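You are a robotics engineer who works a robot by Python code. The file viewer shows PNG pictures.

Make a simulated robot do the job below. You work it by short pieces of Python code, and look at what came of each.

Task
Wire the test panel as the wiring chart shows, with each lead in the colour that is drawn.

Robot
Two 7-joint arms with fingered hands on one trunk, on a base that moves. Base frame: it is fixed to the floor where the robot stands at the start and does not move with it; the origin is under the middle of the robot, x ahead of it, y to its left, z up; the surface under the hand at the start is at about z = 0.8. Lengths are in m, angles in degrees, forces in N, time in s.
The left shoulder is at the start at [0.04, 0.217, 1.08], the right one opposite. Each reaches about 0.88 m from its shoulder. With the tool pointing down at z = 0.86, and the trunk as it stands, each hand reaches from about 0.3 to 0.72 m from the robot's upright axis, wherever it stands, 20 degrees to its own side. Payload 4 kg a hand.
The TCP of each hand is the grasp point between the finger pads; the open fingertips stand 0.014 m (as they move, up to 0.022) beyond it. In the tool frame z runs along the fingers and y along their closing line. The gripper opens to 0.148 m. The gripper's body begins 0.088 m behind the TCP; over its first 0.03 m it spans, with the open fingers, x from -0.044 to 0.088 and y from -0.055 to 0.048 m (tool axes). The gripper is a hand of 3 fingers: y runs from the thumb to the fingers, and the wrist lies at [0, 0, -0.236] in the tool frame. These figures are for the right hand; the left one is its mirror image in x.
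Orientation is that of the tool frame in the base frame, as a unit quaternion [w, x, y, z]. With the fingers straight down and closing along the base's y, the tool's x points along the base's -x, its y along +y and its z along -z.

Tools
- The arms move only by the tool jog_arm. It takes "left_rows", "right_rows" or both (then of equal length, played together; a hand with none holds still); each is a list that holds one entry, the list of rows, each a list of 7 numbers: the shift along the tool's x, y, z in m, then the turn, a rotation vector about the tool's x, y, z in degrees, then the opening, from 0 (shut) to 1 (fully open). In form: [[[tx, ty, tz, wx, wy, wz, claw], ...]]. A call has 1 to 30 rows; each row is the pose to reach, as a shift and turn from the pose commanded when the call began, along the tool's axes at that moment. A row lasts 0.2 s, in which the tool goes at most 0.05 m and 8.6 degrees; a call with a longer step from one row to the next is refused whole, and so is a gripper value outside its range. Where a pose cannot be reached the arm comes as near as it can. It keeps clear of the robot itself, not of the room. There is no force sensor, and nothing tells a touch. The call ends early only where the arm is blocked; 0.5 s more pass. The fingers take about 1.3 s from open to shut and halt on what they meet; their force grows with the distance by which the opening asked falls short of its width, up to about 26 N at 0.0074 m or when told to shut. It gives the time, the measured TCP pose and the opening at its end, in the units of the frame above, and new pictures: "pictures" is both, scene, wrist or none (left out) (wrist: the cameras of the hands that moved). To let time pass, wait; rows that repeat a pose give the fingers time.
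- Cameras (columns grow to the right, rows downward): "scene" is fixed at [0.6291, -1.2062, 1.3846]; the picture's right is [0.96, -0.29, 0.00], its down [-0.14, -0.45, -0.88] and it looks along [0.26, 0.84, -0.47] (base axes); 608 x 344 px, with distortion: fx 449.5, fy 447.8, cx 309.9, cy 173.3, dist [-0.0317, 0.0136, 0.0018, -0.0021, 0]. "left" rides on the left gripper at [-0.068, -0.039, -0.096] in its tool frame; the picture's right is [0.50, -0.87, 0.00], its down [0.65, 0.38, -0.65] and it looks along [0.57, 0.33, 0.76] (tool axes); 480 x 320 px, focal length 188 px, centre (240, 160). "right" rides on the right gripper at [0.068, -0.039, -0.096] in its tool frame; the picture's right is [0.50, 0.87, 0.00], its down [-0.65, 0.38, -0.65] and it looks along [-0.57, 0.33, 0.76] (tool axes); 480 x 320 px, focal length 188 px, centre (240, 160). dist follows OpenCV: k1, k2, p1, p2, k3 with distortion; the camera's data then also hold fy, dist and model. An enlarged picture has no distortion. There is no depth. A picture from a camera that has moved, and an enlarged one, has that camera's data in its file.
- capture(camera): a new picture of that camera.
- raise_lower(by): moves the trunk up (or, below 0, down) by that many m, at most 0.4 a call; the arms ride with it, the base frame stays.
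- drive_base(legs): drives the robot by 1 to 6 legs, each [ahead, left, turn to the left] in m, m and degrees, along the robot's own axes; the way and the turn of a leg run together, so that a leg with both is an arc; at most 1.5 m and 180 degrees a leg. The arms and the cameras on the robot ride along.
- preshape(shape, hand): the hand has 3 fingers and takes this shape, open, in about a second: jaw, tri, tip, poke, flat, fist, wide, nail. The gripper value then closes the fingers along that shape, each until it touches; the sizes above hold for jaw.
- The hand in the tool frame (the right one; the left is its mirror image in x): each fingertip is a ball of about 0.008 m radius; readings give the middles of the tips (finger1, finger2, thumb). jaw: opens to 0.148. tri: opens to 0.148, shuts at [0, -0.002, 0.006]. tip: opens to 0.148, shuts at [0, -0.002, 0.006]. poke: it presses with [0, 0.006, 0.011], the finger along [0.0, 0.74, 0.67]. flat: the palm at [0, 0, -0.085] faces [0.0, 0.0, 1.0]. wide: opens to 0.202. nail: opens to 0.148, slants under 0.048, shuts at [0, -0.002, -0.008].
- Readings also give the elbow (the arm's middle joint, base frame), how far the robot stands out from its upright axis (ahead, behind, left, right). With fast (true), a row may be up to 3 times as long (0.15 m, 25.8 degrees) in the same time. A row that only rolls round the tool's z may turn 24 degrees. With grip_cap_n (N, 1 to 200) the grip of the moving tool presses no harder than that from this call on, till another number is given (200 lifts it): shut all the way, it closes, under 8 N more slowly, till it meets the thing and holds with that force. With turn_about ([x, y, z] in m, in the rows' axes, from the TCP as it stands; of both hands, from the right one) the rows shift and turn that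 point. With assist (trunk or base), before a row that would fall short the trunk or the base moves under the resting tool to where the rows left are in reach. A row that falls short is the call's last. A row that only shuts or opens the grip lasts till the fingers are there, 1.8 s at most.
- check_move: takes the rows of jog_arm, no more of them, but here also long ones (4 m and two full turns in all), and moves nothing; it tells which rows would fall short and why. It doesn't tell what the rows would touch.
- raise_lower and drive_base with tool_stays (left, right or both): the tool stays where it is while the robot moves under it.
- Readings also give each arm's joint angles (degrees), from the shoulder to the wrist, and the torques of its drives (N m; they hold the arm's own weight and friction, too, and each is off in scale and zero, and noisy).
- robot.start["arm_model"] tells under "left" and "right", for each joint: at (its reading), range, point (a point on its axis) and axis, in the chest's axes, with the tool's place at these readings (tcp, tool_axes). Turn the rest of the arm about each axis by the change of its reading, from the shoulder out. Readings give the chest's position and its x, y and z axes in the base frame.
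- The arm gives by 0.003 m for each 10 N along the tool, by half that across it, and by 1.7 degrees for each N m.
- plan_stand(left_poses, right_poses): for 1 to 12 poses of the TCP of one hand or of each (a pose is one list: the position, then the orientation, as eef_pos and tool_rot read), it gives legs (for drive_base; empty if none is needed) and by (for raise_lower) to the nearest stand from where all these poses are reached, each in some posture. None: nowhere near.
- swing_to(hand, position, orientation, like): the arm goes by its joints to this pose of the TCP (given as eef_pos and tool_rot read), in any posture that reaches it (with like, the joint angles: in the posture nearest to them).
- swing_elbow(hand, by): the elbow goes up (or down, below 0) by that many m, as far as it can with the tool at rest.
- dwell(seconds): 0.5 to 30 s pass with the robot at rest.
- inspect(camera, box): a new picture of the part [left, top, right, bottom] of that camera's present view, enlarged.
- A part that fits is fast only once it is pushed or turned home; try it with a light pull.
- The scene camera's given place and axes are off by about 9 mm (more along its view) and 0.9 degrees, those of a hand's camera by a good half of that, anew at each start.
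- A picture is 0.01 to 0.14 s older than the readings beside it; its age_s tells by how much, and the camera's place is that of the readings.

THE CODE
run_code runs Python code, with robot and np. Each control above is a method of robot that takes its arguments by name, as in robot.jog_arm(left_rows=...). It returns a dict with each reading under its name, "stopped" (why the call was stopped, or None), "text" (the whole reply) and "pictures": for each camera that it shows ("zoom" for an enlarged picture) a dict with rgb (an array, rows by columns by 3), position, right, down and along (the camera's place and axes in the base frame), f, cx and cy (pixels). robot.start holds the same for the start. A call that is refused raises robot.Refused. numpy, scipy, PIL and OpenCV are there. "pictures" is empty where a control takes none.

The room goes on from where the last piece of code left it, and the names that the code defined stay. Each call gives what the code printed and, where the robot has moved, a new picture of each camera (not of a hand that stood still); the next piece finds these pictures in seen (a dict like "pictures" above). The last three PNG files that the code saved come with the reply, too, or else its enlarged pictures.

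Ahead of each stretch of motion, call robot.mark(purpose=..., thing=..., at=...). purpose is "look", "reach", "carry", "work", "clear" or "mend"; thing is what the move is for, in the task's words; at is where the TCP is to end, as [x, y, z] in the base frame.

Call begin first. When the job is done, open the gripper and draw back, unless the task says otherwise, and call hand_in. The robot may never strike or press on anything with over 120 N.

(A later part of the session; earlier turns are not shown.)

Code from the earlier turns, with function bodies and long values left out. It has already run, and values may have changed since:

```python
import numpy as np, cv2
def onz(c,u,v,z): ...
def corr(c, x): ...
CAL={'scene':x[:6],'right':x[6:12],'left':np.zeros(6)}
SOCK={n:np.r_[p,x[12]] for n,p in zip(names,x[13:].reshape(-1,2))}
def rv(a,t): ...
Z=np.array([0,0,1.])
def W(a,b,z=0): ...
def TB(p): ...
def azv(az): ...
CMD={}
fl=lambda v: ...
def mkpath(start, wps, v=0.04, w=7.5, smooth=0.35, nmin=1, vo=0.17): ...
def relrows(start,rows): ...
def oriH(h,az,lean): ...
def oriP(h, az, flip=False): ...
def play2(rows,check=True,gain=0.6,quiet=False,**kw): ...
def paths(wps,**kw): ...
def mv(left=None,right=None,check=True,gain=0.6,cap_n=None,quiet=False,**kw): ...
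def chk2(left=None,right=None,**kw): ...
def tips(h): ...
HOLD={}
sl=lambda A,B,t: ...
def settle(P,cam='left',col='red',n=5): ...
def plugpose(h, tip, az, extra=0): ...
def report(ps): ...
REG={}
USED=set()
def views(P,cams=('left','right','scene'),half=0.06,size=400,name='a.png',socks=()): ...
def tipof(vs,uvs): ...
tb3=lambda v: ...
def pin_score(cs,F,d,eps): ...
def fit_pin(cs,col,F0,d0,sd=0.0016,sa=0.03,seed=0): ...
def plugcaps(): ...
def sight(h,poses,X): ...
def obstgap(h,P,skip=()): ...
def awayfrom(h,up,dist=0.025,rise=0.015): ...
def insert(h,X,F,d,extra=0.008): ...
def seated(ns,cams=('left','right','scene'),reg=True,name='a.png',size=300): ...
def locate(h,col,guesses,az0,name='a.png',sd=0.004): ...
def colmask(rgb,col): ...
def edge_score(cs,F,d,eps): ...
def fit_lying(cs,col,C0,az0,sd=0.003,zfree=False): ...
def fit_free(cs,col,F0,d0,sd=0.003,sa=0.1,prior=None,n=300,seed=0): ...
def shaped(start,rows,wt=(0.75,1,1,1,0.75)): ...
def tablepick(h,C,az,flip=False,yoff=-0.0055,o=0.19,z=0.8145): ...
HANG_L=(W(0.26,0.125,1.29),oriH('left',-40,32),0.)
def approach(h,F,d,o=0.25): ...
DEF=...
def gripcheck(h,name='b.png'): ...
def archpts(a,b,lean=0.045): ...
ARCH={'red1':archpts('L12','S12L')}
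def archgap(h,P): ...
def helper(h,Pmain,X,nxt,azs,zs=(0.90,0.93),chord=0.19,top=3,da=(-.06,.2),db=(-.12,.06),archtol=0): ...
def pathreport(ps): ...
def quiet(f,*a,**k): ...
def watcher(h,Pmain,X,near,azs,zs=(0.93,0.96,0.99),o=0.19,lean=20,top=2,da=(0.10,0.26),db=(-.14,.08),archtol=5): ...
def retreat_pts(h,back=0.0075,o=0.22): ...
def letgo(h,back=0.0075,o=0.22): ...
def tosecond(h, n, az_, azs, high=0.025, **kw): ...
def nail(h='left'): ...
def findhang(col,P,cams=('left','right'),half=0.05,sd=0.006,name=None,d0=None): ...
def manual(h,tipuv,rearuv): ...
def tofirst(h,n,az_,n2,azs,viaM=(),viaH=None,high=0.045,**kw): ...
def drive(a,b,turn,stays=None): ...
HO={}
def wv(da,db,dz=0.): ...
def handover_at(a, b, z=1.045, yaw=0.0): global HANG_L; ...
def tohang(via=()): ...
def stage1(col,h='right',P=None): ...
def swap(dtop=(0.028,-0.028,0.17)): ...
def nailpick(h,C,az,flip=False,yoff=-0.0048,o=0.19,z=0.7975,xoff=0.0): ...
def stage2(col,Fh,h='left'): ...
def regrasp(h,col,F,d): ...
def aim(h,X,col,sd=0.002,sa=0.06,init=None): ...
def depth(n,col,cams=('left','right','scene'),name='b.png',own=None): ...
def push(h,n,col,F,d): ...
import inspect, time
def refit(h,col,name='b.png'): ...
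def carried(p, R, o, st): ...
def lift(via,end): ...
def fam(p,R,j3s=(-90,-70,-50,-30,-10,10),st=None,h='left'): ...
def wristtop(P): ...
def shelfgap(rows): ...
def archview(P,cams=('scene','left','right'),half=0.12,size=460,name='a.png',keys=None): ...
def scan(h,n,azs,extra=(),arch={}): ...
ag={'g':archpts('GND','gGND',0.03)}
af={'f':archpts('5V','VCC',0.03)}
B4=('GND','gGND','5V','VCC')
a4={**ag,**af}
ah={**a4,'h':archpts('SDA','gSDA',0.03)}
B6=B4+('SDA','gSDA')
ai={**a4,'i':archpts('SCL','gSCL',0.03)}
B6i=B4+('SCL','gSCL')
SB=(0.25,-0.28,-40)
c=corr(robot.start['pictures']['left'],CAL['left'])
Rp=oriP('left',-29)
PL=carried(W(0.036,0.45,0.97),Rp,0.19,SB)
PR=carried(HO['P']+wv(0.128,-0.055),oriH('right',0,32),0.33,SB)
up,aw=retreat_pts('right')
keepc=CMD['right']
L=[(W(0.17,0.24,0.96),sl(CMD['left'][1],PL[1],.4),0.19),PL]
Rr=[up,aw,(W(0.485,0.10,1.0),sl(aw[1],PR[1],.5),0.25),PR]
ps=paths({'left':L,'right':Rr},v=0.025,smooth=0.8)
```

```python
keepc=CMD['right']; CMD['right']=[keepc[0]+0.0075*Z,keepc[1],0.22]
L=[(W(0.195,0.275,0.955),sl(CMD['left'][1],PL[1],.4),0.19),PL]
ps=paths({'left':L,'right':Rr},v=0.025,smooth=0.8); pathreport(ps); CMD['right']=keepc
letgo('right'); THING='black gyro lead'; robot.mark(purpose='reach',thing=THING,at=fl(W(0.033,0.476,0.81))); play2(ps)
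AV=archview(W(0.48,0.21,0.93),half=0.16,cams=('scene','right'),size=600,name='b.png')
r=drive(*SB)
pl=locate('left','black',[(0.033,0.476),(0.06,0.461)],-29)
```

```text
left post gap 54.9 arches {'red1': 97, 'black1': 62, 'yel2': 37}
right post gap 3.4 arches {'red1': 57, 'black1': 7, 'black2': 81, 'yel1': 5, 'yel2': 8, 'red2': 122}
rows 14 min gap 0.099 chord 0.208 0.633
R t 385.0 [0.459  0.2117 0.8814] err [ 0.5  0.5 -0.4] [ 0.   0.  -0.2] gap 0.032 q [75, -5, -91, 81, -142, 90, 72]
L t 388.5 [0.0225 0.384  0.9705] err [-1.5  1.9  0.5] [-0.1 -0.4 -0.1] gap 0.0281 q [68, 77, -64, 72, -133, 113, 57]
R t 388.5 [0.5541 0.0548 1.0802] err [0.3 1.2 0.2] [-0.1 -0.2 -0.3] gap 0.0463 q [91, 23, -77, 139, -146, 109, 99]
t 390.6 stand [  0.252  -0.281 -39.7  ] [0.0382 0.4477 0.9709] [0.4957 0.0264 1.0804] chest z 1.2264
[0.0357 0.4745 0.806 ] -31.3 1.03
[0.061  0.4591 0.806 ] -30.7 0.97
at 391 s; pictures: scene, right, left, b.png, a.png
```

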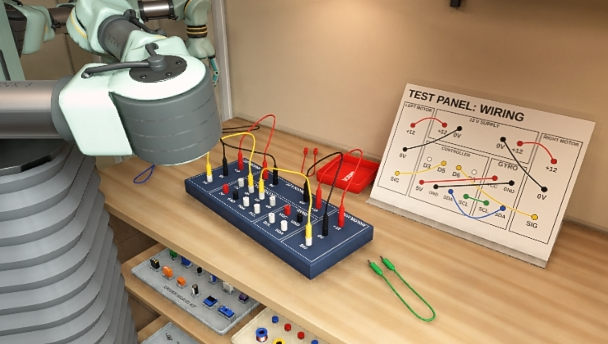

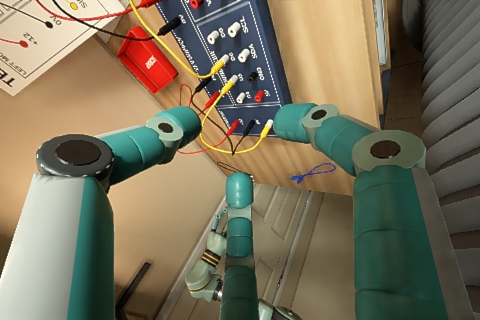

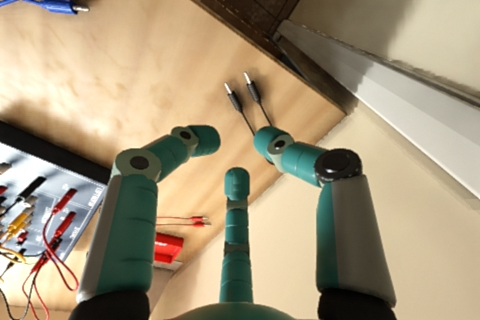

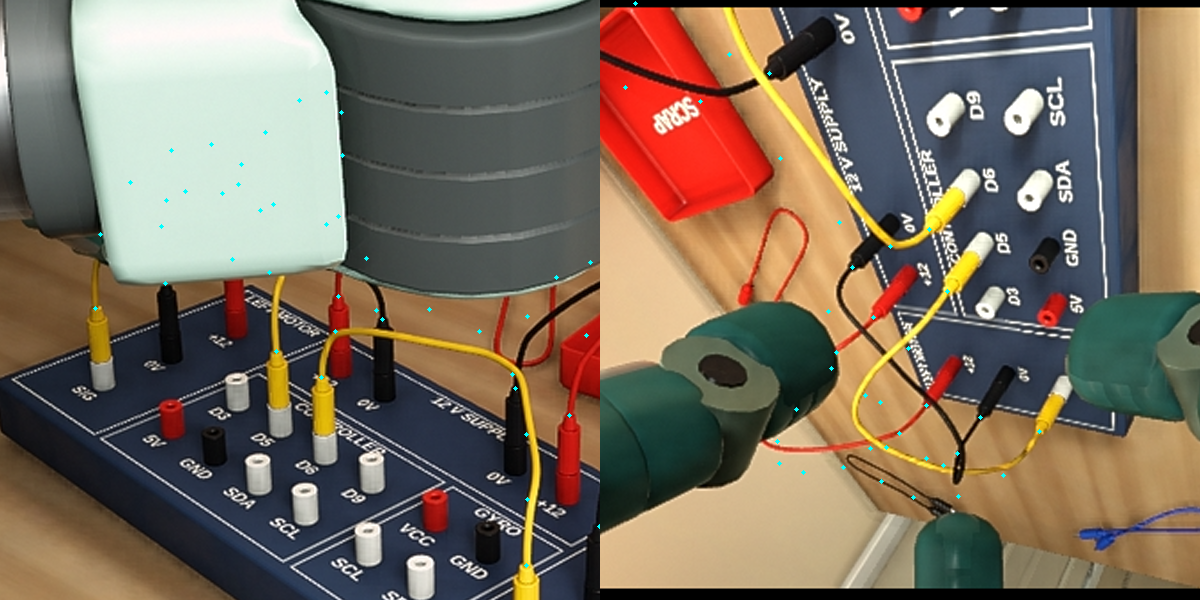

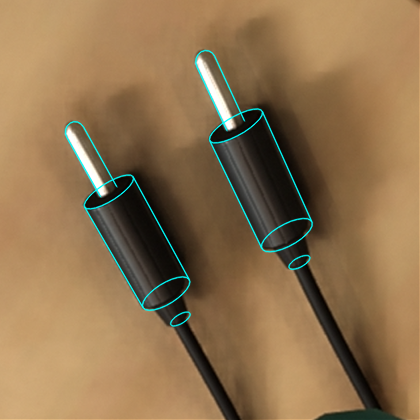

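```python
Rp=oriP('left',-31); chk2(left=[(W(0.036,0.473,0.865),Rp,0.19),(W(0.039,0.472,0.794),Rp,0.19)])
nail(); mv([(W(0.037,0.473,0.865),Rp,0.2)],v=0.02,vo=0.12,cap_n=200)
REG.clear(); pl=locate('left','black',[(0.0357,0.4745),(0.061,0.4591)],-31)
```

```text
every row is in reach
L t 394.7 [0.0355 0.4725 0.8674] err [-1.5 -0.5  2.4] [-0.1  0.1  0. ] gap 0.0305 q [57, 68, -62, 56, -127, 97, 55]
[0.0347 0.4734 0.806 ] -31.2 1.02
[0.0603 0.458  0.806 ] -31.2 0.91
at 395 s; pictures: scene, left, a.png
```

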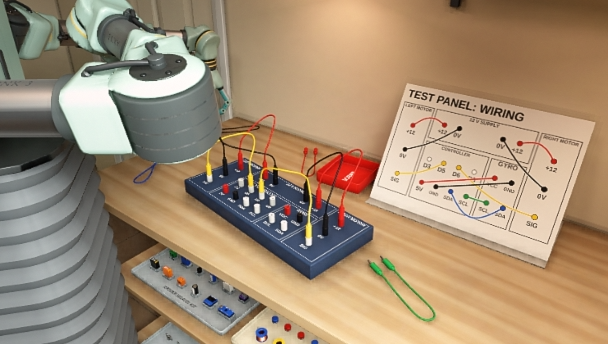

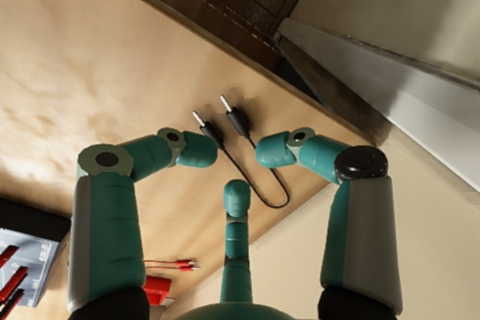

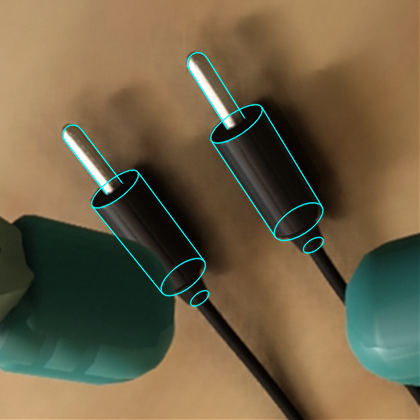

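```python
okp=nailpick('left',pl[0][0],-31.2,xoff=0.001); print(okp)
R0_=CMD['left'][1]
VIA=[(0.05,0.47,0.96,0.15),(0.075,0.43,1.085,0.45),(0.14,0.335,1.12,0.7),(0.18,0.27,1.22,0.9),(0.235,0.215,1.315,1.0)]
def trial(via):
    via=[(W(*v[:3]),sl(CMD['left'][1],HANG_L[1],v[3]),0.) for v in via]
    rows=shaped(tuple(CMD['left']),mkpath(CMD['left'],via+[HANG_L],v=0.037,smooth=1.0)); print('shelf gap',shelfgap(rows),len(rows))
    for P in rows[2::3]: print(TB(P[0]).round(3),wristtop(P).round(2)); fam(P[0],P[1],(-70,))
trial(VIA)
```

```text
L t 396.4 [0.0389 0.4728 0.7991] err [-1.   0.8  1.6] [0.1 0.  0.4] gap 0.0298 q [51, 62, -61, 47, -124, 88, 54]
[[-18.5, 11.1, -9.1], [18.7, 10.9, -9.7], [0.8, -21.9, -7.9]]
L t 397.3 [0.0391 0.4732 0.7996] err [-0.9  1.2  2.1] [ 0.  -0.1  0.4] gap 0.0161 q [51, 62, -61, 47, -124, 88, 54]
[[-13.1, 7.2, -8.1], [13.2, 8.4, -7.7], [0.4, -16.4, -8.1]]
L t 398.6 [0.0408 0.4723 0.8294] err [ 0.9  0.3 -2.1] [-0.1  0.2  0.2] gap 0.0163 q [54, 66, -62, 53, -126, 92, 56]
[[-12.1, 7.1, -8.2], [12.9, 7.4, -8.7], [0.4, -16.4, -8.1]] separation 23.6
True
shelf gap -0.011 26
[0.043 0.471 0.863] [0.04 0.47 1.1 ]
    [  61   69  -70   57 -122   92   55] [-0.06  0.21  1.16]
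[0.053 0.463 0.958] [0.03 0.45 1.19]
    [  70   77  -70   71 -124  100   47] [-0.09  0.2   1.2 ]
[0.076 0.43  1.053] [0.03 0.4  1.28]
    [  82   84  -70   85 -123  108   36] [-0.13  0.17  1.23]
[0.119 0.365 1.114] [0.04 0.33 1.33]
    [  90   89  -70  102 -117  109   31] [-0.15  0.15  1.24]
[0.164 0.298 1.18 ] [0.06 0.27 1.39]
    [ 103   88  -70  113 -112  114   27] [-0.15  0.15  1.25]
[0.209 0.245 1.262] [0.09 0.22 1.47]
    [ 117   79  -70  114 -108  122   27] [-0.11  0.18  1.28]
[0.281 0.201 1.312] [0.16 0.18 1.51]
    [ 123   66  -70  114 -104  120   38] [-0.05  0.21  1.33]
[0.351 0.173 1.324] [0.23 0.15 1.52]
    [ 122   55  -70  113 -105  115   49] [0.01 0.22 1.36]
at 399 s; pictures: scene, left
```

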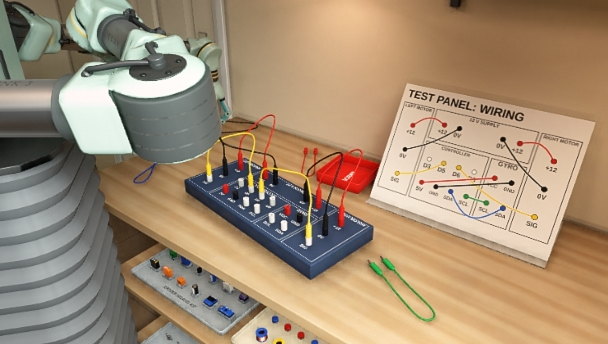

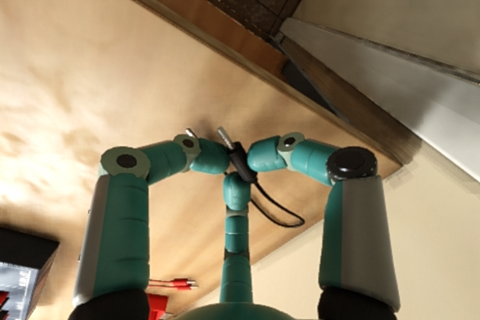

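```python
def hangpath(via,show=True):
    via=[(W(*v[:3]),oriH('left',v[3],v[4]),0.) for v in via]
    rows=shaped(tuple(CMD['left']),mkpath(CMD['left'],via+[HANG_L],v=0.037,smooth=0.8)); print('shelf gap',shelfgap(rows),len(rows))
    if show:
        for P in rows[2::3]: print(TB(P[0]).round(3),wristtop(P).round(2)); fam(P[0],P[1],(-70,))
    rr=mkpath(CMD['right'],[(HO['P']+wv(0.128,-0.055),oriH('right',40+HO['yaw'],32),0.33)],nmin=len(rows)); rows=rows+[rows[-1]]*(len(rr)-len(rows))
    ps={'left':rows,'right':rr}; pathreport(ps); return ps
ps=hangpath([(0.06,0.465,0.96,-12,8),(0.11,0.42,1.075,-30,20),(0.185,0.335,1.105,-45,27),(0.21,0.275,1.2,-58,30),(0.25,0.215,1.315,-72,32)])
```

```text
shelf gap 0.027 26
[0.045 0.47  0.862] [0.04 0.46 1.1 ]
    [  60   69  -70   59 -122   91   58] [-0.06  0.21  1.16]
[0.064 0.459 0.953] [0.05 0.43 1.19]
    [  69   78  -70   78 -127   96   58] [-0.1   0.19  1.2 ]
[0.102 0.426 1.043] [0.07 0.36 1.27]
    [  79   84  -70   97 -128  101   55] [-0.13  0.17  1.22]
[0.157 0.365 1.099] [0.09 0.29 1.31]
    [  87   87  -70  113 -125  101   56] [-0.14  0.16  1.23]
[0.199 0.301 1.163] [0.11 0.23 1.37]
    [ 100   85  -70  122 -120  108   52] [-0.13  0.17  1.25]
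[0.229 0.249 1.25 ] [0.12 0.2  1.45]
    [ 116   77  -70  120 -113  119   44] [-0.1   0.19  1.28]
[0.287 0.203 1.31 ] [0.17 0.17 1.51]
    [ 123   65  -70  115 -107  120   45] [-0.05  0.21  1.33]
[0.352 0.174 1.324] [0.23 0.15 1.52]
    [ 122   55  -70  113 -105  116   50] [0.01 0.22 1.36]
left post gap 1000 arches {}
right post gap 1000 arches {'black1': 189, 'yel1': 206}
rows 26 min gap 0.203 chord 0.311 0.683
at 399 s; pictures: none, as the robot has not moved
```

```python
robot.mark(purpose='carry',thing=THING,at=fl(HANG_L[0])); play2(ps); print(tips('left'))
print(settle(HO['P'],'right','black'))
F,d,s=findhang('black',HO['P'],sd=0.008,name='a.png')
```

```text
L t 404.6 [0.3627 0.1677 1.3252] err [-1.8 -0.7  0.2] [-0.2 -0.3  0.2] gap 0.0162 q [107, 47, -46, 113, -125, 138, 43]
R t 404.6 [0.4926 0.0229 1.0797] err [-0.1 -2.6 -0.3] [-0.1 -0.   0. ] gap 0.0463 q [91, 23, -77, 139, -146, 110, 100]
[[-12.1, 7.1, -8.2], [12.9, 7.4, -8.7], [0.0, -16.5, -8.6]]
-1
hang [0.4196 0.1318 1.068 ] [-4.4 -0. ] score [2.14 2.16] spread 0.2
at 415 s; pictures: scene, left, a.png
```

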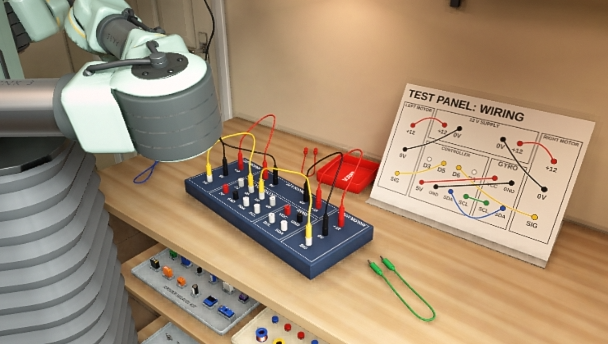

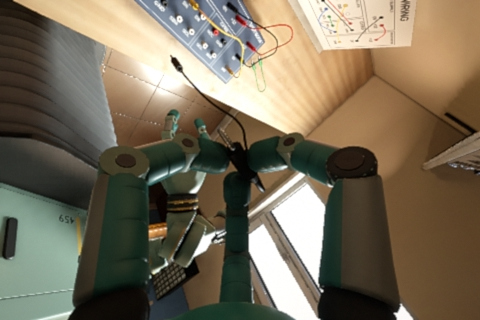

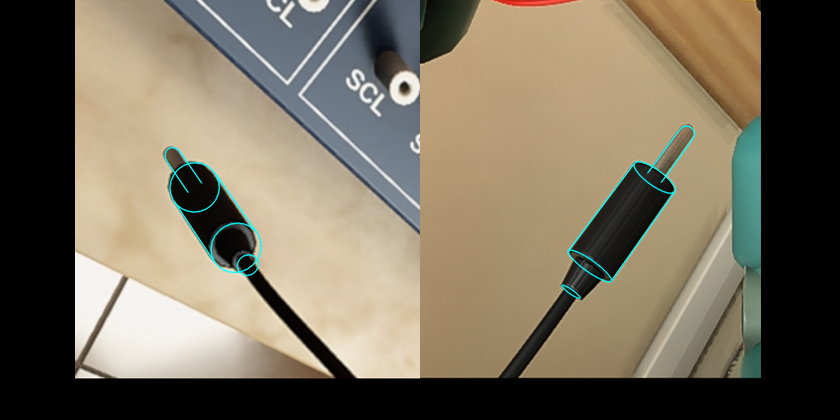

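```python
time.sleep(3.7); Fb,db_,s=findhang('black',F-0.013*d,sd=0.006)
print(np.linalg.norm(Fb-F))
if np.linalg.norm(Fb-F)<0.003: stage1('black',P=Fb-0.013*db_)
```

```text
hang [0.4196 0.1317 1.0679] [-1.6 -1.8] score [2.22 2.29] spread 0.2
0.00014717953513346675
hang [0.4196 0.1317 1.0679] [-1.4 -1.9] score [2.22 2.31] spread 0.3
R t 417.0 [0.4206 0.1297 1.0903] err [-1.5 -0.4 -1.3] [-0. -0.  0.] gap 0.0368 q [93, 4, -80, 117, -148, 108, 97]
hang [0.422  0.1325 1.0704] [ 6.6 -5. ] score [1.19 1.16] spread 0.4
right F [ 7.8  2.9 18.3] d [0.58 0.2  0.79] axis at tips [-1.2 -0.3  6. ] grip from front 15.6 tilt from vertical [ 6.6 -5. ]
R t 419.1 [0.4206 0.1327 1.0933] err [ 0.7  1.8 -0.4] [-0. -0.  0.] gap 0.0089 q [93, 4, -79, 116, -148, 108, 97]
[[10.2, 5.4, 4.7], [-11.2, 5.9, 4.7], [0.3, -10.9, 6.4]]
tip radii [11.7 12.4 11. ]
at 419 s; pictures: scene, right, a.png, c.png
```

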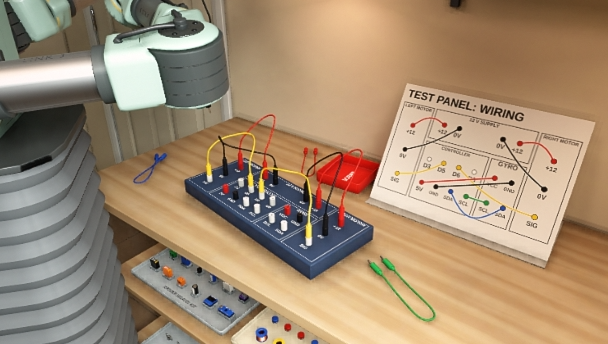

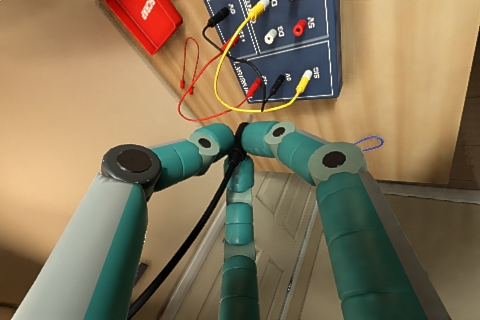

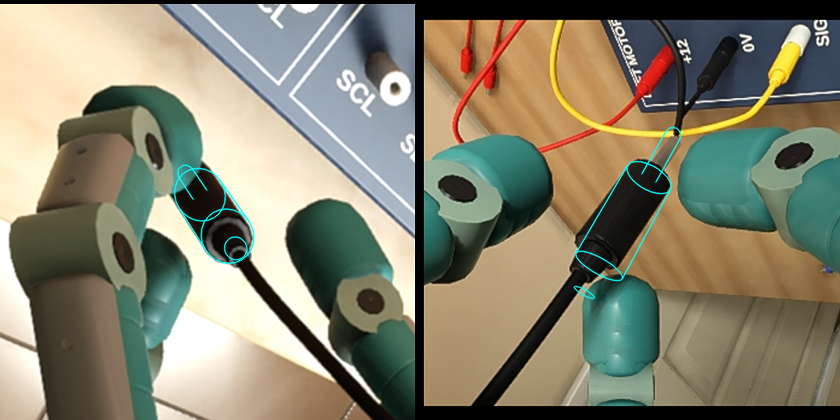

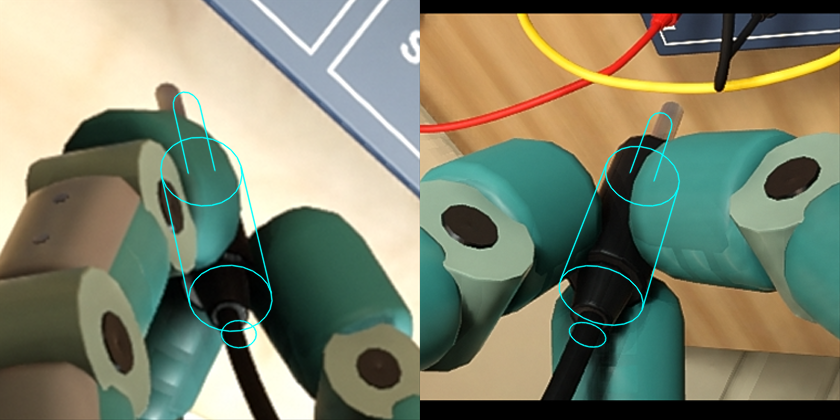

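```python
manual('right',[(168,94),(252,112)],[(229,315),(173,318)])
Fh=swap(); stage2('black',Fh)
```

```text
len 47.4 res [0.5 0.5] [0.3 0.3]
right F [ 4.8  5.3 26.3] d [0.26 0.16 0.95] axis at tips [-0.6  1.8  6. ] grip from front 21.3 tilt from vertical [-0.7 14.2]
rows 13 min gap 0.051 chord 0.152 0.225
{'red1': 99, 'black1': 58, 'yel1': 121, 'yel2': 49} 1000
L t 422.7 [0.4228 0.1574 1.0313] err [ 1.  -0.4  0.2] [-0.3  0.1  0. ] gap 0.0163 q [61, 48, -50, 134, -143, 106, 56]
R t 422.7 [0.4325 0.1111 1.2502] err [-1.   0.6  0.2] [ 0.2 -0.2 -0.1] gap 0.0091 q [120, -4, -81, 74, -109, 127, 39]
[[-13.2, 5.6, -9.3], [12.9, 7.4, -8.7], [0.0, -16.5, -8.6]] [[9.6, 4.6, 6.0], [-11.2, 5.9, 4.7], [0.3, -10.9, 6.4]]
hang [0.4216 0.158  1.0037] [ 0.7 -3. ] score [1.43 1.54] spread 1.1
left F [-13.8   7.1  22.8] d [-0.43  0.3   0.85] axis at tips [-5.4  1.1  6. ] grip from front 19.8 tilt from vertical [ 0.7 -3. ]
L t 428.5 [0.4161 0.1586 1.0256] err [-1.9 -0.2 -0.6] [-0.   0.1 -0. ] gap 0.0391 q [59, 50, -50, 135, -143, 105, 56]
hang [0.4215 0.1575 1.0031] [-1.  -2.5] score [1.45 1.28] spread 1.4
left F [-5.7  4.9 21.9] d [-0.45  0.31  0.84] axis at tips [ 3.  -0.9  6. ] grip from front 19.1 tilt from vertical [-1.  -2.5]
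L t 430.8 [0.4187 0.1572 1.0242] err [-0.8 -1.1 -1.9] [-0.   0.1 -0. ] gap 0.009 q [59, 49, -50, 134, -143, 105, 56]
[[-11.1, 5.6, 6.1], [9.4, 5.8, 6.2], [-0.3, -12.2, 5.9]]
tip radii [12.  11.8 11.9]
at 431 s; pictures: scene, right, left, b.png
```

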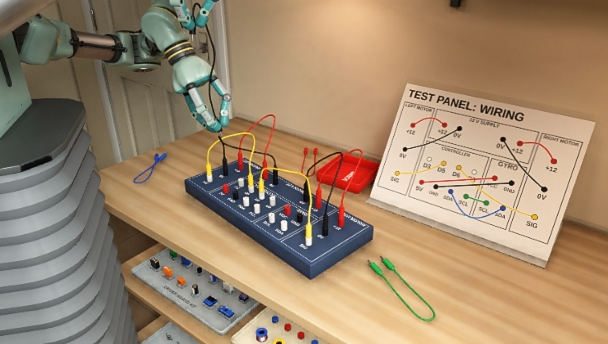

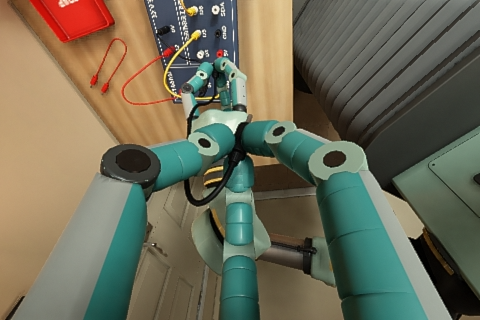

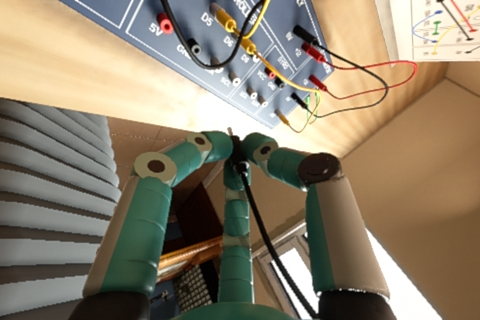

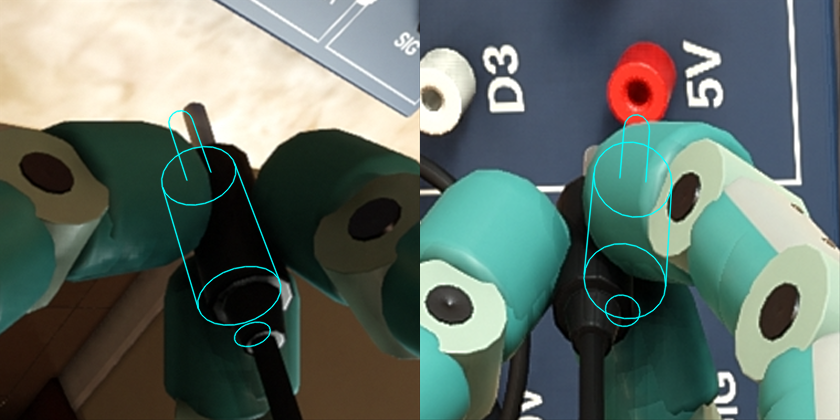

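```python
manual('left',[(195,113),(173,155)],[(262,335),(175,338)])
ps,g,ch=tofirst('left','GND',-35,'gGND',(20,35,5),viaM=[(0.43,0.13,0.99)],viaH=[(0.51,0.085,1.16),(0.585,0.085,1.03)],chord=0.19,archtol=3,db=(-.12,.0))
print([TB(p[0]).round(3).tolist() for p in ps['left']]); print([TB(p[0]).round(3).tolist() for p in ps['right']])
fam(*ps['left'][-1][:2],(-90,-70,-50))
```

```text
len 46.0 res [1.1 1.1] [0.6 0.6]
left F [-5.4 -1.1 18.7] d [-0.23  0.11  0.97] axis at tips [-2.4 -2.5  6. ] grip from front 13.1 tilt from vertical [17.   2.3]
13.5 [0.586 0.165 0.9  ] 20 clear 10.8 angle 90 gap 0.044 {'black1': 104, 'red2': 72, 'black2': 49, 'yel1': 7, 'yel2': 108}
13.0 [0.626 0.165 0.93 ] 20 clear 9.3 angle 90 gap 0.092 {'black1': 144, 'red2': 77, 'black2': 38, 'yel1': 8}
12.9 [0.626 0.145 0.9  ] 5 clear 9.7 angle 88 gap 0.08 {'black1': 142, 'red2': 83, 'black2': 41, 'yel1': 9}
left post gap 19.8 arches {'red1': 75, 'black1': 3, 'yel1': 39, 'yel2': 14, 'black2': 135}
right post gap 65.7 arches {'black1': 104, 'yel1': 7, 'black2': 49, 'yel2': 108, 'red2': 72}
rows 13 min gap 0.044 chord 0.142 0.221
every row is in reach
[[0.42, 0.155, 1.022], [0.422, 0.151, 1.016], [0.424, 0.146, 1.01], [0.426, 0.142, 1.004], [0.427, 0.138, 0.998], [0.429, 0.135, 0.991], [0.431, 0.135, 0.983], [0.433, 0.137, 0.973], [0.435, 0.141, 0.962], [0.438, 0.146, 0.949], [0.443, 0.153, 0.933], [0.448, 0.161, 0.914], [0.452, 0.166, 0.903]]
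[[0.444, 0.107, 1.237], [0.464, 0.1, 1.213], [0.485, 0.094, 1.189], [0.504, 0.089, 1.164], [0.522, 0.086, 1.138], [0.538, 0.085, 1.11], [0.554, 0.085, 1.083], [0.569, 0.088, 1.055], [0.579, 0.096, 1.029], [0.585, 0.111, 1.004], [0.587, 0.131, 0.98], [0.587, 0.152, 0.956], [0.588, 0.164, 0.943]]
    [  76   34  -90  117 -152  105  115] [0.16 0.24 1.15]
    [  61   32  -70  117 -170  125   96] [0.16 0.22 1.08]
    [ 46  25 -50 117 160 152  64] [0.17 0.18 1.01]
at 431 s; pictures: scene, 2148_zoom.png, 2150_zoom.png
```

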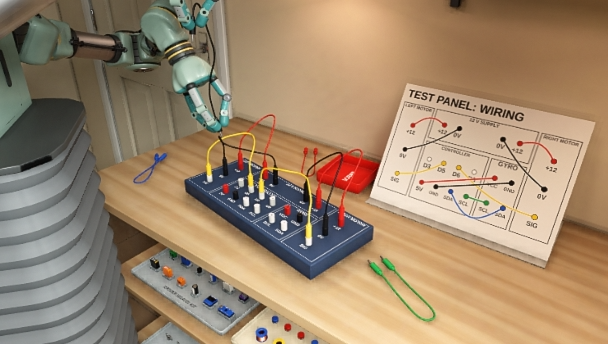

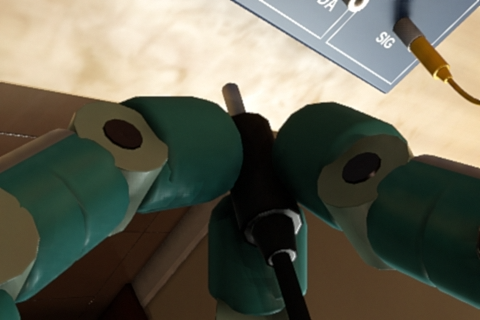

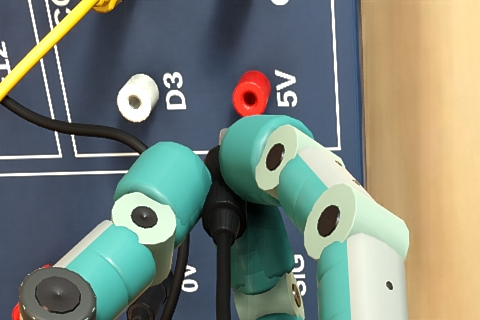

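```python
robot.mark(purpose='carry',thing=THING+' to the controller GND socket',at=fl(ps['left'][-1][0])); play2(ps)
F,d,vs=aim('left',SOCK['GND'],'black')
```

```text
L t 434.8 [0.4524 0.1676 0.9024] err [ 0.6  1.8 -0.9] [-0.2 -0.4 -0.3] gap 0.0099 q [74, 35, -88, 118, -154, 107, 114]
R t 434.8 [0.5895 0.1643 0.9451] err [ 1.5 -0.1  2. ] [-0.1  0.2  0.1] gap 0.0092 q [80, 16, -84, 87, -130, 89, 44]
left 6 sockets [ 0.9 -1.8  0.2  0.1  1.   0.8]
right 4 sockets [-1.  -0.4 -0.6 -1.1  0.5  1.8]
  left ring 4.9 [-0.5 -0.3]  right ring 4.0 [ 0.7 -0.5]  scene ring 3.7 [0. 0.]
tip-socket [ 2.7 -1.2 10.1] tilt [ 1.5 -1.9] scores [1.11 1.11 1.14 1.09] spread [0.2 0.2 0.  0.4]
at 435 s; pictures: scene, right, left, a.png
```

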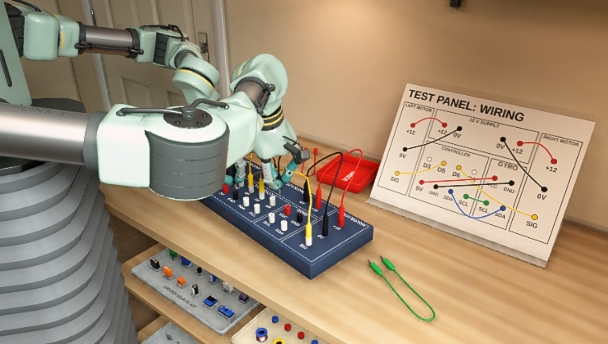

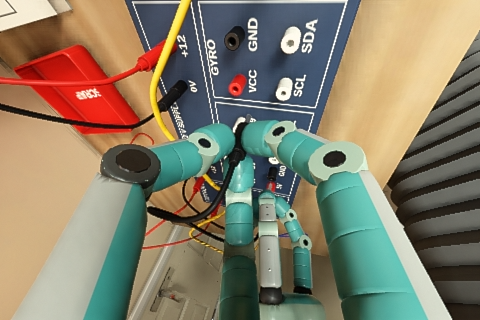

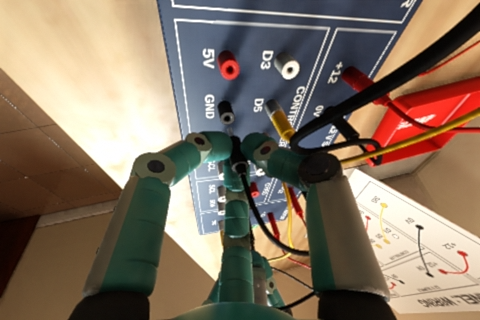

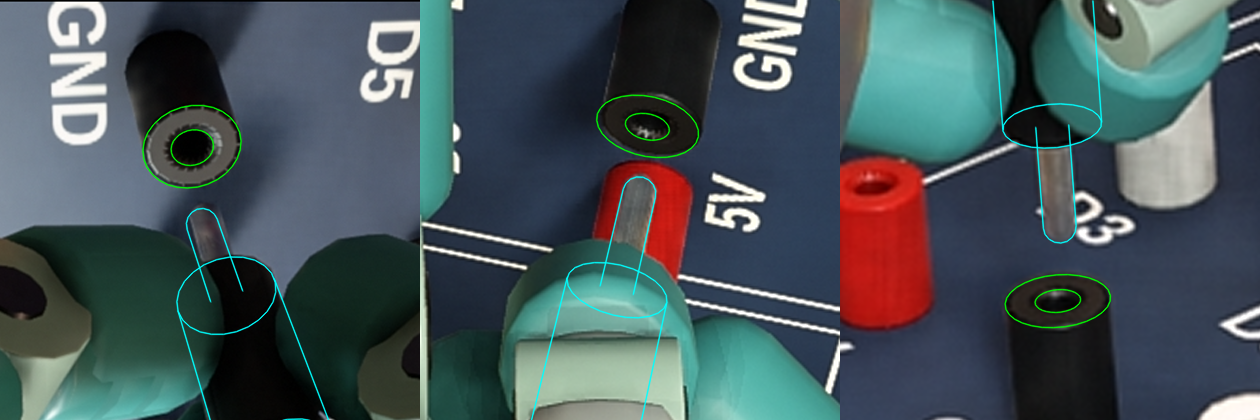

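```python
push('left','GND','black',F,d)
```

```text
L t 437.0 [0.4504 0.1666 0.8754] err [ 0.  -0.3  6.8] [-0.1 -0.6 -0. ] gap 0.0103 q [74, 33, -93, 116, -156, 104, 117]
[[-10.1, 6.3, 5.0], [8.9, 5.2, 4.9], [0.1, -11.9, 4.8]] shoulder torque drop 4.4
GND proud by -2.7 mm score 0.27, at 0: 0.13, at +4: 0.03
at 437 s; pictures: scene, left, b.png
```

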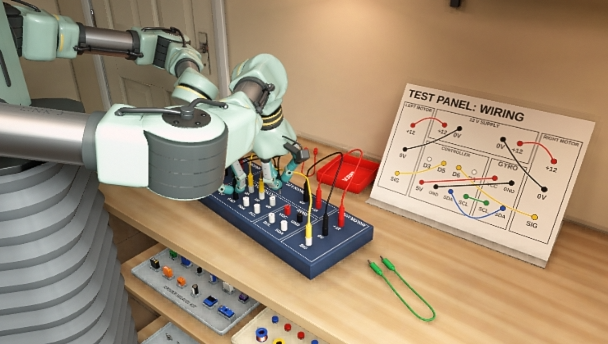

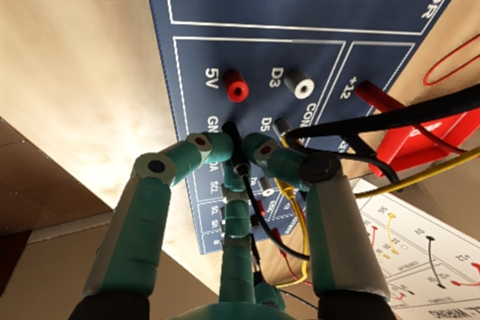

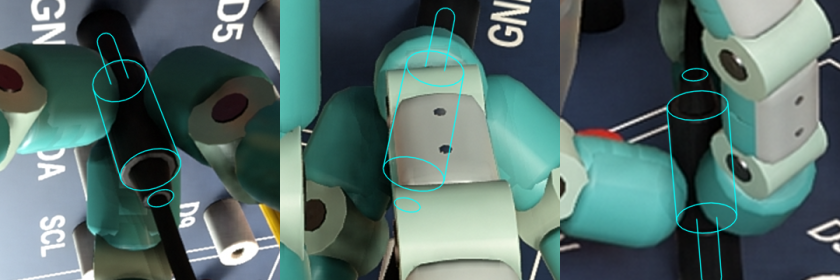

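```python
def tosecond(h,n,az_,azs,high=0.025,o_=0.22,viaP=None,**kw):
    o='left' if h=='right' else 'right'; X=SOCK[n]; PM=(*plugpose(h,X+0.011*Z,az_),0.); up,aw=retreat_pts(o,o=o_)
    PW=watcher(o,PM,X,(aw[0],aw[1]),azs,**kw); keepc=CMD[o]; CMD[o]=[keepc[0]+0.0075*Z,keepc[1],o_]
    pre=np.r_[PM[0][:2]+0.3*(CMD[h][0]-PM[0])[:2],max(PM[0][2]+high,0.5*(CMD[h][0][2]+PM[0][2]))] if viaP is None else W(*viaP)
    ps=paths({o:[up,aw,PW],h:[(pre,sl(CMD[h][1],PM[1],.8),0.),PM]},v=0.018,w=5,smooth=0.6); CMD[o]=keepc; g,ch=pathreport(ps); assert g>0.015 and ch<0.245
    t=robot.check_move(**{k+'_rows':[relrows(CMD[k],v)] for k,v in ps.items()})['text']; assert t.startswith('every row'),t
    letgo(o,o=o_); robot.mark(purpose='carry',thing=THING+' to socket '+n,at=fl(PM[0])); play2(ps)
tosecond('right','gGND',20,(-40,-55,-25),db=(-.10,.0),da=(0.14,0.26),viaP=(0.62,0.165,0.935))
F,d,vs=aim('right',SOCK['gGND'],'black')
```

```text
14.5 [0.426 0.145 0.93 ] -40 clear 10.2 angle 87 gap 0.111
14.4 [0.406 0.125 0.93 ] -40 clear 10.0 angle 86 gap 0.138
left post gap 2.0 arches {'red1': 74, 'black1': 10, 'black2': 132, 'yel1': 37, 'yel2': 19}
right post gap 33.6 arches {'black1': 109, 'red2': 37, 'black2': 9, 'yel1': -11, 'yel2': 113}
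rows 7 min gap 0.057 chord 0.158 0.207
L t 438.9 [0.4493 0.1673 0.8766] err [-1.   0.3  0.5] [ 0.1 -0.2 -0.1] gap 0.0334 q [74, 34, -93, 117, -156, 104, 117]
L t 440.9 [0.4255 0.1449 0.9297] err [-0.3 -0.3 -0.3] [0.2 0.  0.1] gap 0.0261 q [81, 37, -94, 131, -157, 108, 120]
R t 440.9 [0.6293 0.1832 0.9118] err [ 1.4 -1.2  0.6] [-0.1  0.2  0.1] gap 0.0093 q [78, 15, -84, 76, -128, 85, 36]
left 6 sockets [ 0.4 -1.7  0.3  0.2  0.9  1.2]
right 3 sockets [-0.5 -1.4 -0.2 -0.2  1.3  0. ]
  left ring 4.7 [ 0.2 -0. ]  right ring 4.4 [-0.1  0.2]  scene ring 4.3 [0.1 0.1]
tip-socket [ 1.9  1.6 10.8] tilt [0.6 2.4] scores [1.31 1.31 1.31 1.3 ] spread [0.1 0.  0.1 0.1]
at 441 s; pictures: scene, right, left, a.png
```

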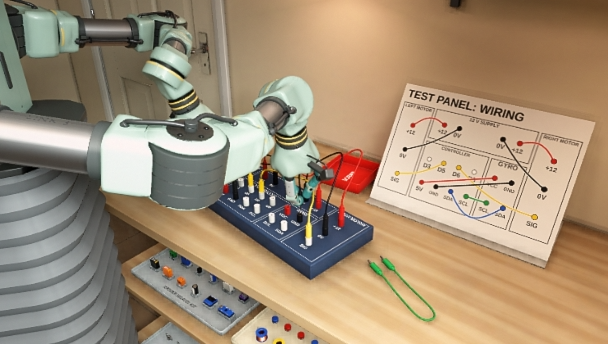

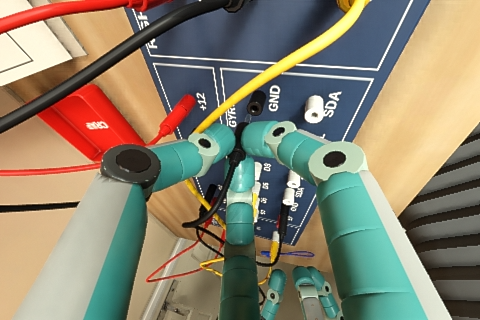

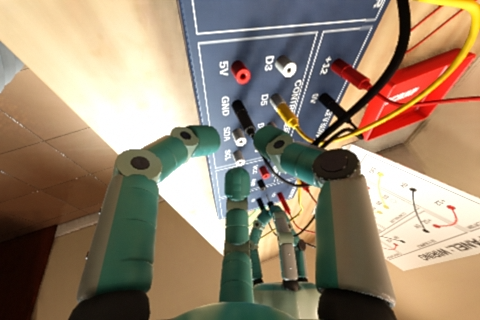

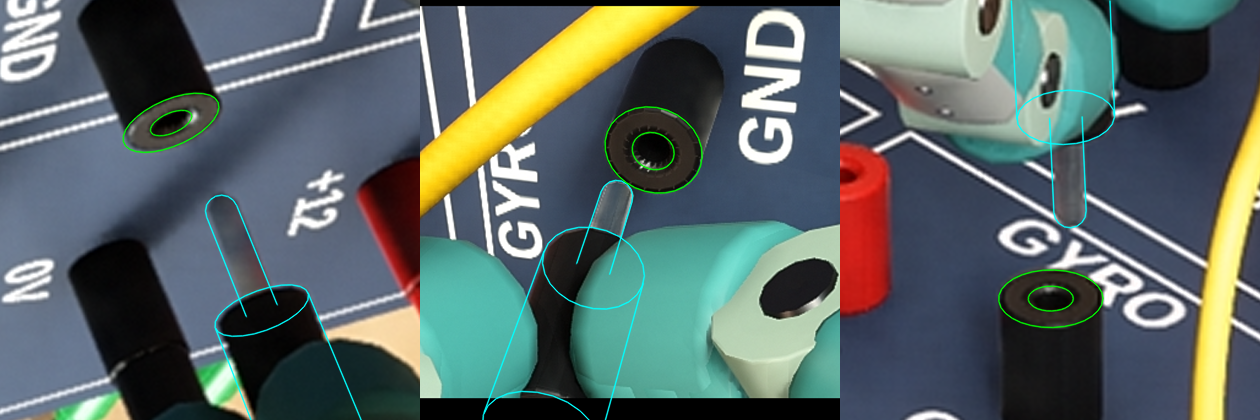

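```python
push('right','gGND','black',F,d)
ARCH['g']=archpts('GND','gGND',0.03)
seated(['GND','D5','D6'],size=260)
```

```text
R t 442.8 [0.627  0.1855 0.8834] err [-0.4  1.6  6.5] [ 0.1 -0.5  0.1] gap 0.0095 q [76, 13, -85, 71, -127, 84, 33]
[[9.1, 5.8, 4.8], [-10.6, 6.2, 5.0], [-0.7, -10.9, 4.8]] shoulder torque drop 4.9
gGND proud by -2.4 mm score 0.31, at 0: 0.19, at +4: 0.09
left {'5V': (-1.6, 0.6), 'D3': (-1.5, 0.5), 'SCL': (-1.8, 0.6), 'SDA': (-1.7, 0.6)}
  reg [ 0.3 -1.3  0.2 -1.  -0.3 -0.3] worst 1.3
right {}
at 443 s; pictures: scene, right, b.png, a.png
```

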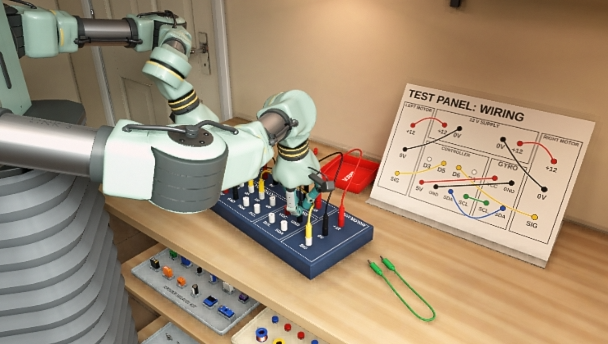

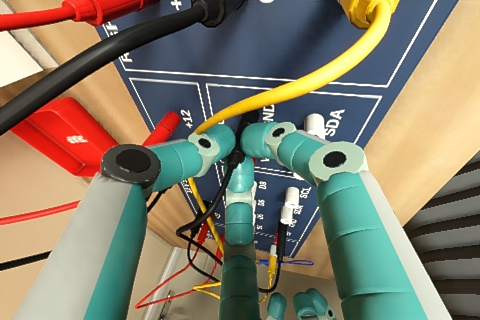

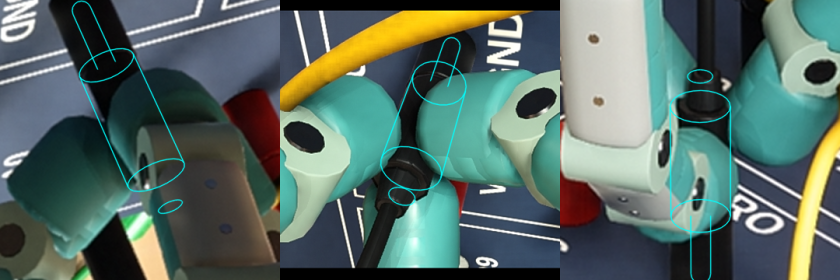

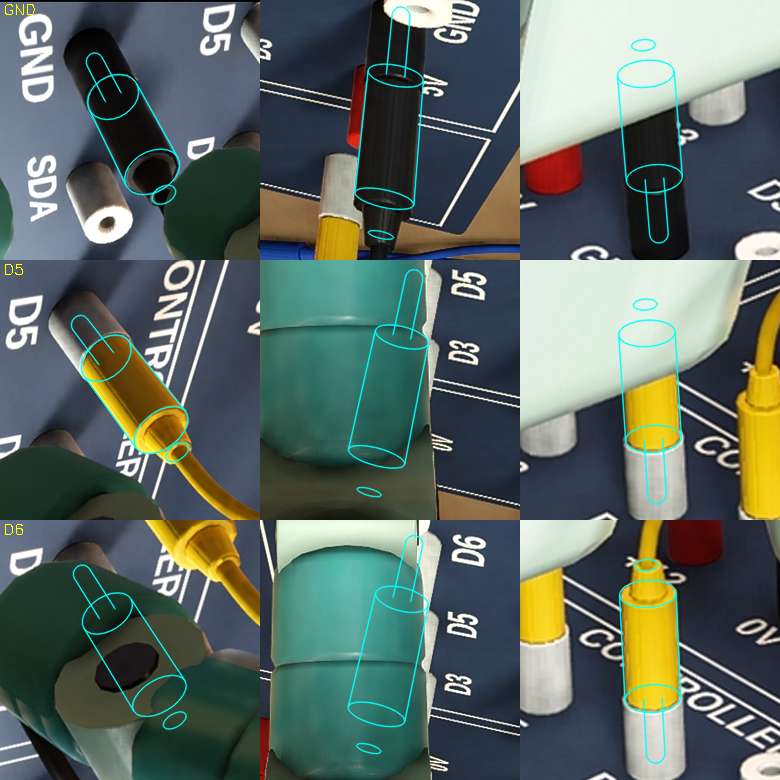

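```python
SR=(0.42,-0.277,-58,1.226); S3=(0.38,-0.29,-30,1.226)
def leanR(azp,azl,lean): return rv(np.cross(Z,azv(azl)),np.radians(lean))@oriP('left',azp)
print(np.round(leanR(-70,-40,32)-oriH('left',-40,32),3).max())
Rp=oriP('left',32.4)
for z,b in((0.7975,0.536),(0.865,0.533),(1.04,0.49)): print('pick',z); fam(W(0.378,b,z),Rp,(-70,-50,-30),SR)
print('E1')
for st in(SR,S3): fam(W(0.37,0.475,1.02),leanR(20,-40,6),(-70,-50),st)
for p,o in[((0.30,0.42,1.10),(5,-50,25)),((0.21,0.35,1.115),(0,-55,32)),((0.21,0.28,1.22),(0,-60,32)),((0.27,0.22,1.35),(0,-65,32)),((0.44,0.215,1.365),(-5,-70,32)),((0.42,0.25,1.07),(-5,-110,25))]:
    print(p,o,wristtop((W(*p),leanR(*o))).round(2)); fam(W(*p),leanR(*o),(-90,-70,-50),S3)
```

```text
0.0
pick 0.7975
    [  56   60  -70   24 -112   85  116] [0.32 0.28 1.12]
    [  51   59  -50   24 -129   89  114] [0.32 0.27 1.11]
    [  47   57  -30   24 -148   94  110] [0.33 0.27 1.1 ]
pick 0.865
    [  60   70  -70   43 -118   93  124] [0.27 0.28 1.16]
    [  51   68  -50   43 -132   99  120] [0.27 0.28 1.14]
    [  44   65  -30   43 -148  106  115] [0.28 0.27 1.12]
pick 1.04
    [  82   82  -70   68 -140  126  121] [0.21 0.27 1.23]
    [  66   81  -50   68 -148  131  117] [0.22 0.27 1.21]
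    [  53   78  -30   68 -161  140  110] [0.22 0.27 1.19]
E1
    [  75   90  -70   81 -126  108  124] [0.17 0.25 1.23]
    [  55   90  -50   81 -126  108  124] [0.17 0.25 1.23]
    [  86   33  -70   41 -143  114  108] [0.22 0.22 1.22]
    [  81   31  -50   41 -165  124   99] [0.23 0.21 1.19]
(0.3, 0.42, 1.1) (5, -50, 25) [0.22 0.36 1.31]
    [ 101   64  -90   86 -113   90  121] [0.03 0.16 1.26]
    [  87   63  -70   86 -124  100  116] [0.03 0.17 1.23]
    [  75   60  -50   86 -137  112  110] [0.05 0.18 1.19]
(0.21, 0.35, 1.115) (0, -55, 32) [0.11 0.28 1.32]
    [ 105   85  -90  104 -107   86  114] [-0.07  0.08  1.24]
    [  87   85  -70  104 -109   89  113] [-0.07  0.08  1.23]
    [  69   84  -50  104 -112   92  112] [-0.07  0.08  1.22]
(0.21, 0.28, 1.22) (0, -60, 32) [0.1  0.22 1.42]
    [ 126   85  -90  109 -109  110  113] [-0.08  0.07  1.26]
    [ 107   85  -70  109 -111  113  112] [-0.08  0.08  1.26]
    [  89   84  -50  109 -114  117  111] [-0.07  0.08  1.25]
(0.27, 0.22, 1.35) (0, -65, 32) [0.16 0.17 1.55]
    [ 142   69  -90  102 -105  125  120] [-0.03  0.1   1.35]
    [ 127   68  -70  102 -115  135  116] [-0.01  0.12  1.33]
    [ 113   65  -50  102 -131  151  108] [0.01 0.14 1.31]
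(0.44, 0.215, 1.365) (-5, -70, 32) [0.32 0.17 1.57]
    [135  48 -90  96 -96 106 137] [0.09 0.14 1.42]
    [ 122   46  -70   96 -112  121  133] [0.11 0.17 1.38]
    [ 110   41  -50   96 -134  143  122] [0.15 0.19 1.35]
(0.42, 0.25, 1.07) (-5, -110, 25) [0.33 0.28 1.28]
    [ 97  58 -90 103 -96  89 133] [0.07 0.19 1.26]
    [  83   56  -70  103 -108  101  130] [0.07 0.19 1.21]
    [  70   52  -50  103 -122  117  125] [0.09 0.19 1.16]
at 443 s; pictures: none, as the robot has not moved
```

```python
handover_at(0.47,0.16,1.10,-30)
PL=carried(W(0.378,0.495,1.045),Rp,0.19,SR); PR=carried(HO['P']+wv(0.128,-0.055,0.05),oriH('right',10,32),0.33,S3)
print(TB(PL[0]),TB(PR[0]))
up,aw=retreat_pts('right'); keepc=CMD['right']; CMD['right']=[keepc[0]+0.0075*Z,keepc[1],0.22]
L=[(W(0.39,0.135,1.0),sl(CMD['left'][1],PL[1],.1),0.19),(W(0.25,0.25,1.05),sl(CMD['left'][1],PL[1],.5),0.19),PL]
Rr=[up,aw,(W(0.63,0.085,1.01),sl(aw[1],PR[1],.5),0.25),PR]
ps=paths({'left':L,'right':Rr},v=0.033,smooth=0.8); pathreport(ps); print('shelf',shelfgap(ps['left']))
print(robot.check_move(**{k+'_rows':[relrows(CMD[k] if k=='left' else keepc,v)] for k,v in ps.items()})['text'].split('\n')[0]); CMD['right']=keepc
for P in ps['left'][::4]+[PL]: print(TB(P[0])); fam(P[0],P[1],(-70,))
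print([TB(p[0]).round(3).tolist() for p in ps['right']][:10])
```

```text
[-0.0298  0.4388  1.045 ] [0.4803 0.0234 1.15  ]
left post gap 46.0 arches {'red1': 103, 'black1': 20, 'yel1': 84, 'yel2': 38, 'g': 26}
right post gap 4.0 arches {'black1': 126, 'red2': 28, 'black2': 4, 'yel1': -11, 'g': 7}
rows 21 min gap 0.117 chord 0.221 0.666
shelf 0.043
every row is in reach
[0.4178 0.1429 0.945 ]
    [  64   36  -70  131 -175  135   96] [0.14 0.23 1.09]
[0.3484 0.1692 1.0148]
    [  77   47  -70  137 -156  136  120] [0.09 0.25 1.17]
[0.2659 0.2366 1.0436]
    [  83   63  -70  130 -143  130  132] [-0.01  0.24  1.21]
[0.1666 0.3062 1.0485]
    [  83   78  -70  118 -138  126  133] [-0.1   0.2   1.22]
[0.0625 0.3765 1.0467]
    [  82   85  -70   97 -137  125  129] [-0.13  0.17  1.22]
[-0.0298  0.4388  1.045 ]
    [  84   82  -70   68 -142  128  120] [-0.12  0.18  1.22]
[-0.0298  0.4388  1.045 ]
    [  84   82  -70   68 -142  128  120] [-0.12  0.18  1.22]
[[0.629, 0.178, 0.893], [0.633, 0.168, 0.907], [0.637, 0.156, 0.921], [0.639, 0.144, 0.934], [0.639, 0.132, 0.948], [0.638, 0.12, 0.962], [0.635, 0.109, 0.977], [0.632, 0.099, 0.991], [0.626, 0.09, 1.006], [0.617, 0.082, 1.019]]
at 443 s; pictures: scene
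```

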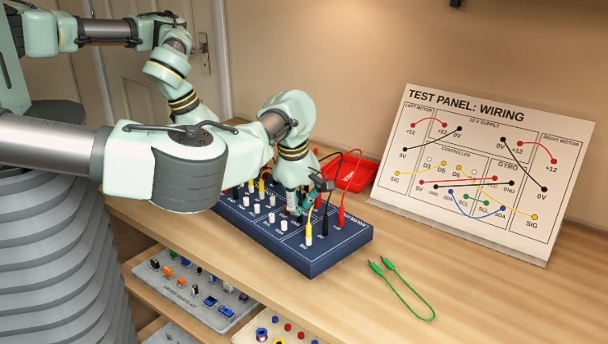

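```python
PL=carried(W(0.378,0.495,1.02),Rp,0.19,SR)
keepc=CMD['right']; CMD['right']=[keepc[0]+0.0075*Z,keepc[1],0.22]
L=[(W(0.39,0.135,1.0),sl(CMD['left'][1],PL[1],.1),0.19),(W(0.25,0.25,1.04),sl(CMD['left'][1],PL[1],.5),0.19),PL]
ps=paths({'left':L,'right':Rr},v=0.033,smooth=0.8); CMD['right']=keepc
letgo('right'); THING='red gyro lead'; robot.mark(purpose='reach',thing=THING,at=fl(W(0.375,0.533,0.81))); r=play2(ps)
seated(['gGND','RSIG','R0'],cams=('right','scene'),size=260,name='b.png')
assert r['left_joint angles'][1]<88
r=drive(*SR[:3]); print(TB(r['left_elbow']),TB(r['right_elbow']))
pl=locate('left','red',[(0.3747,0.5329),(0.3996,0.5491)],-147.6)
```

```text
R t 444.6 [0.6255 0.1848 0.8838] err [-1.9  0.9 -0.6] [ 0.  -0.3  0.2] gap 0.0352 q [76, 13, -86, 71, -127, 84, 34]
L t 449.5 [-0.0292  0.4395  1.0216] err [0.6 0.6 1.6] [ 0.2 -0.2 -0.1] gap 0.0259 q [80, 84, -70, 70, -136, 121, 125]
R t 449.5 [0.4787 0.0243 1.1489] err [-1.6  1.  -1.1] [-0.  -0.2 -0.2] gap 0.0459 q [98, 20, -69, 135, -136, 114, 97]
left {}
right {'5V': (-0.6, 2.4), 'D9': (-0.3, 2.3), 'SDA': (-0.5, 2.3)}
  reg [-0.5 -0.6 -0.2 -2.3  1.7  0.6] worst 0.8
right does not see it
right does not see it
right does not see it
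t 451.9 stand [  0.411  -0.276 -58.1  ] [0.3766 0.493  1.0197] [ 0.7301 -0.0582  1.1488] chest z 1.2232
[0.2033 0.271  1.2216] [ 0.9124 -0.3402  1.2875]
[0.3764 0.5329 0.806 ] -147.1 0.96
[0.4014 0.5492 0.806 ] -147.2 0.94
at 452 s; pictures: scene, right, left, b.png, a.png
```

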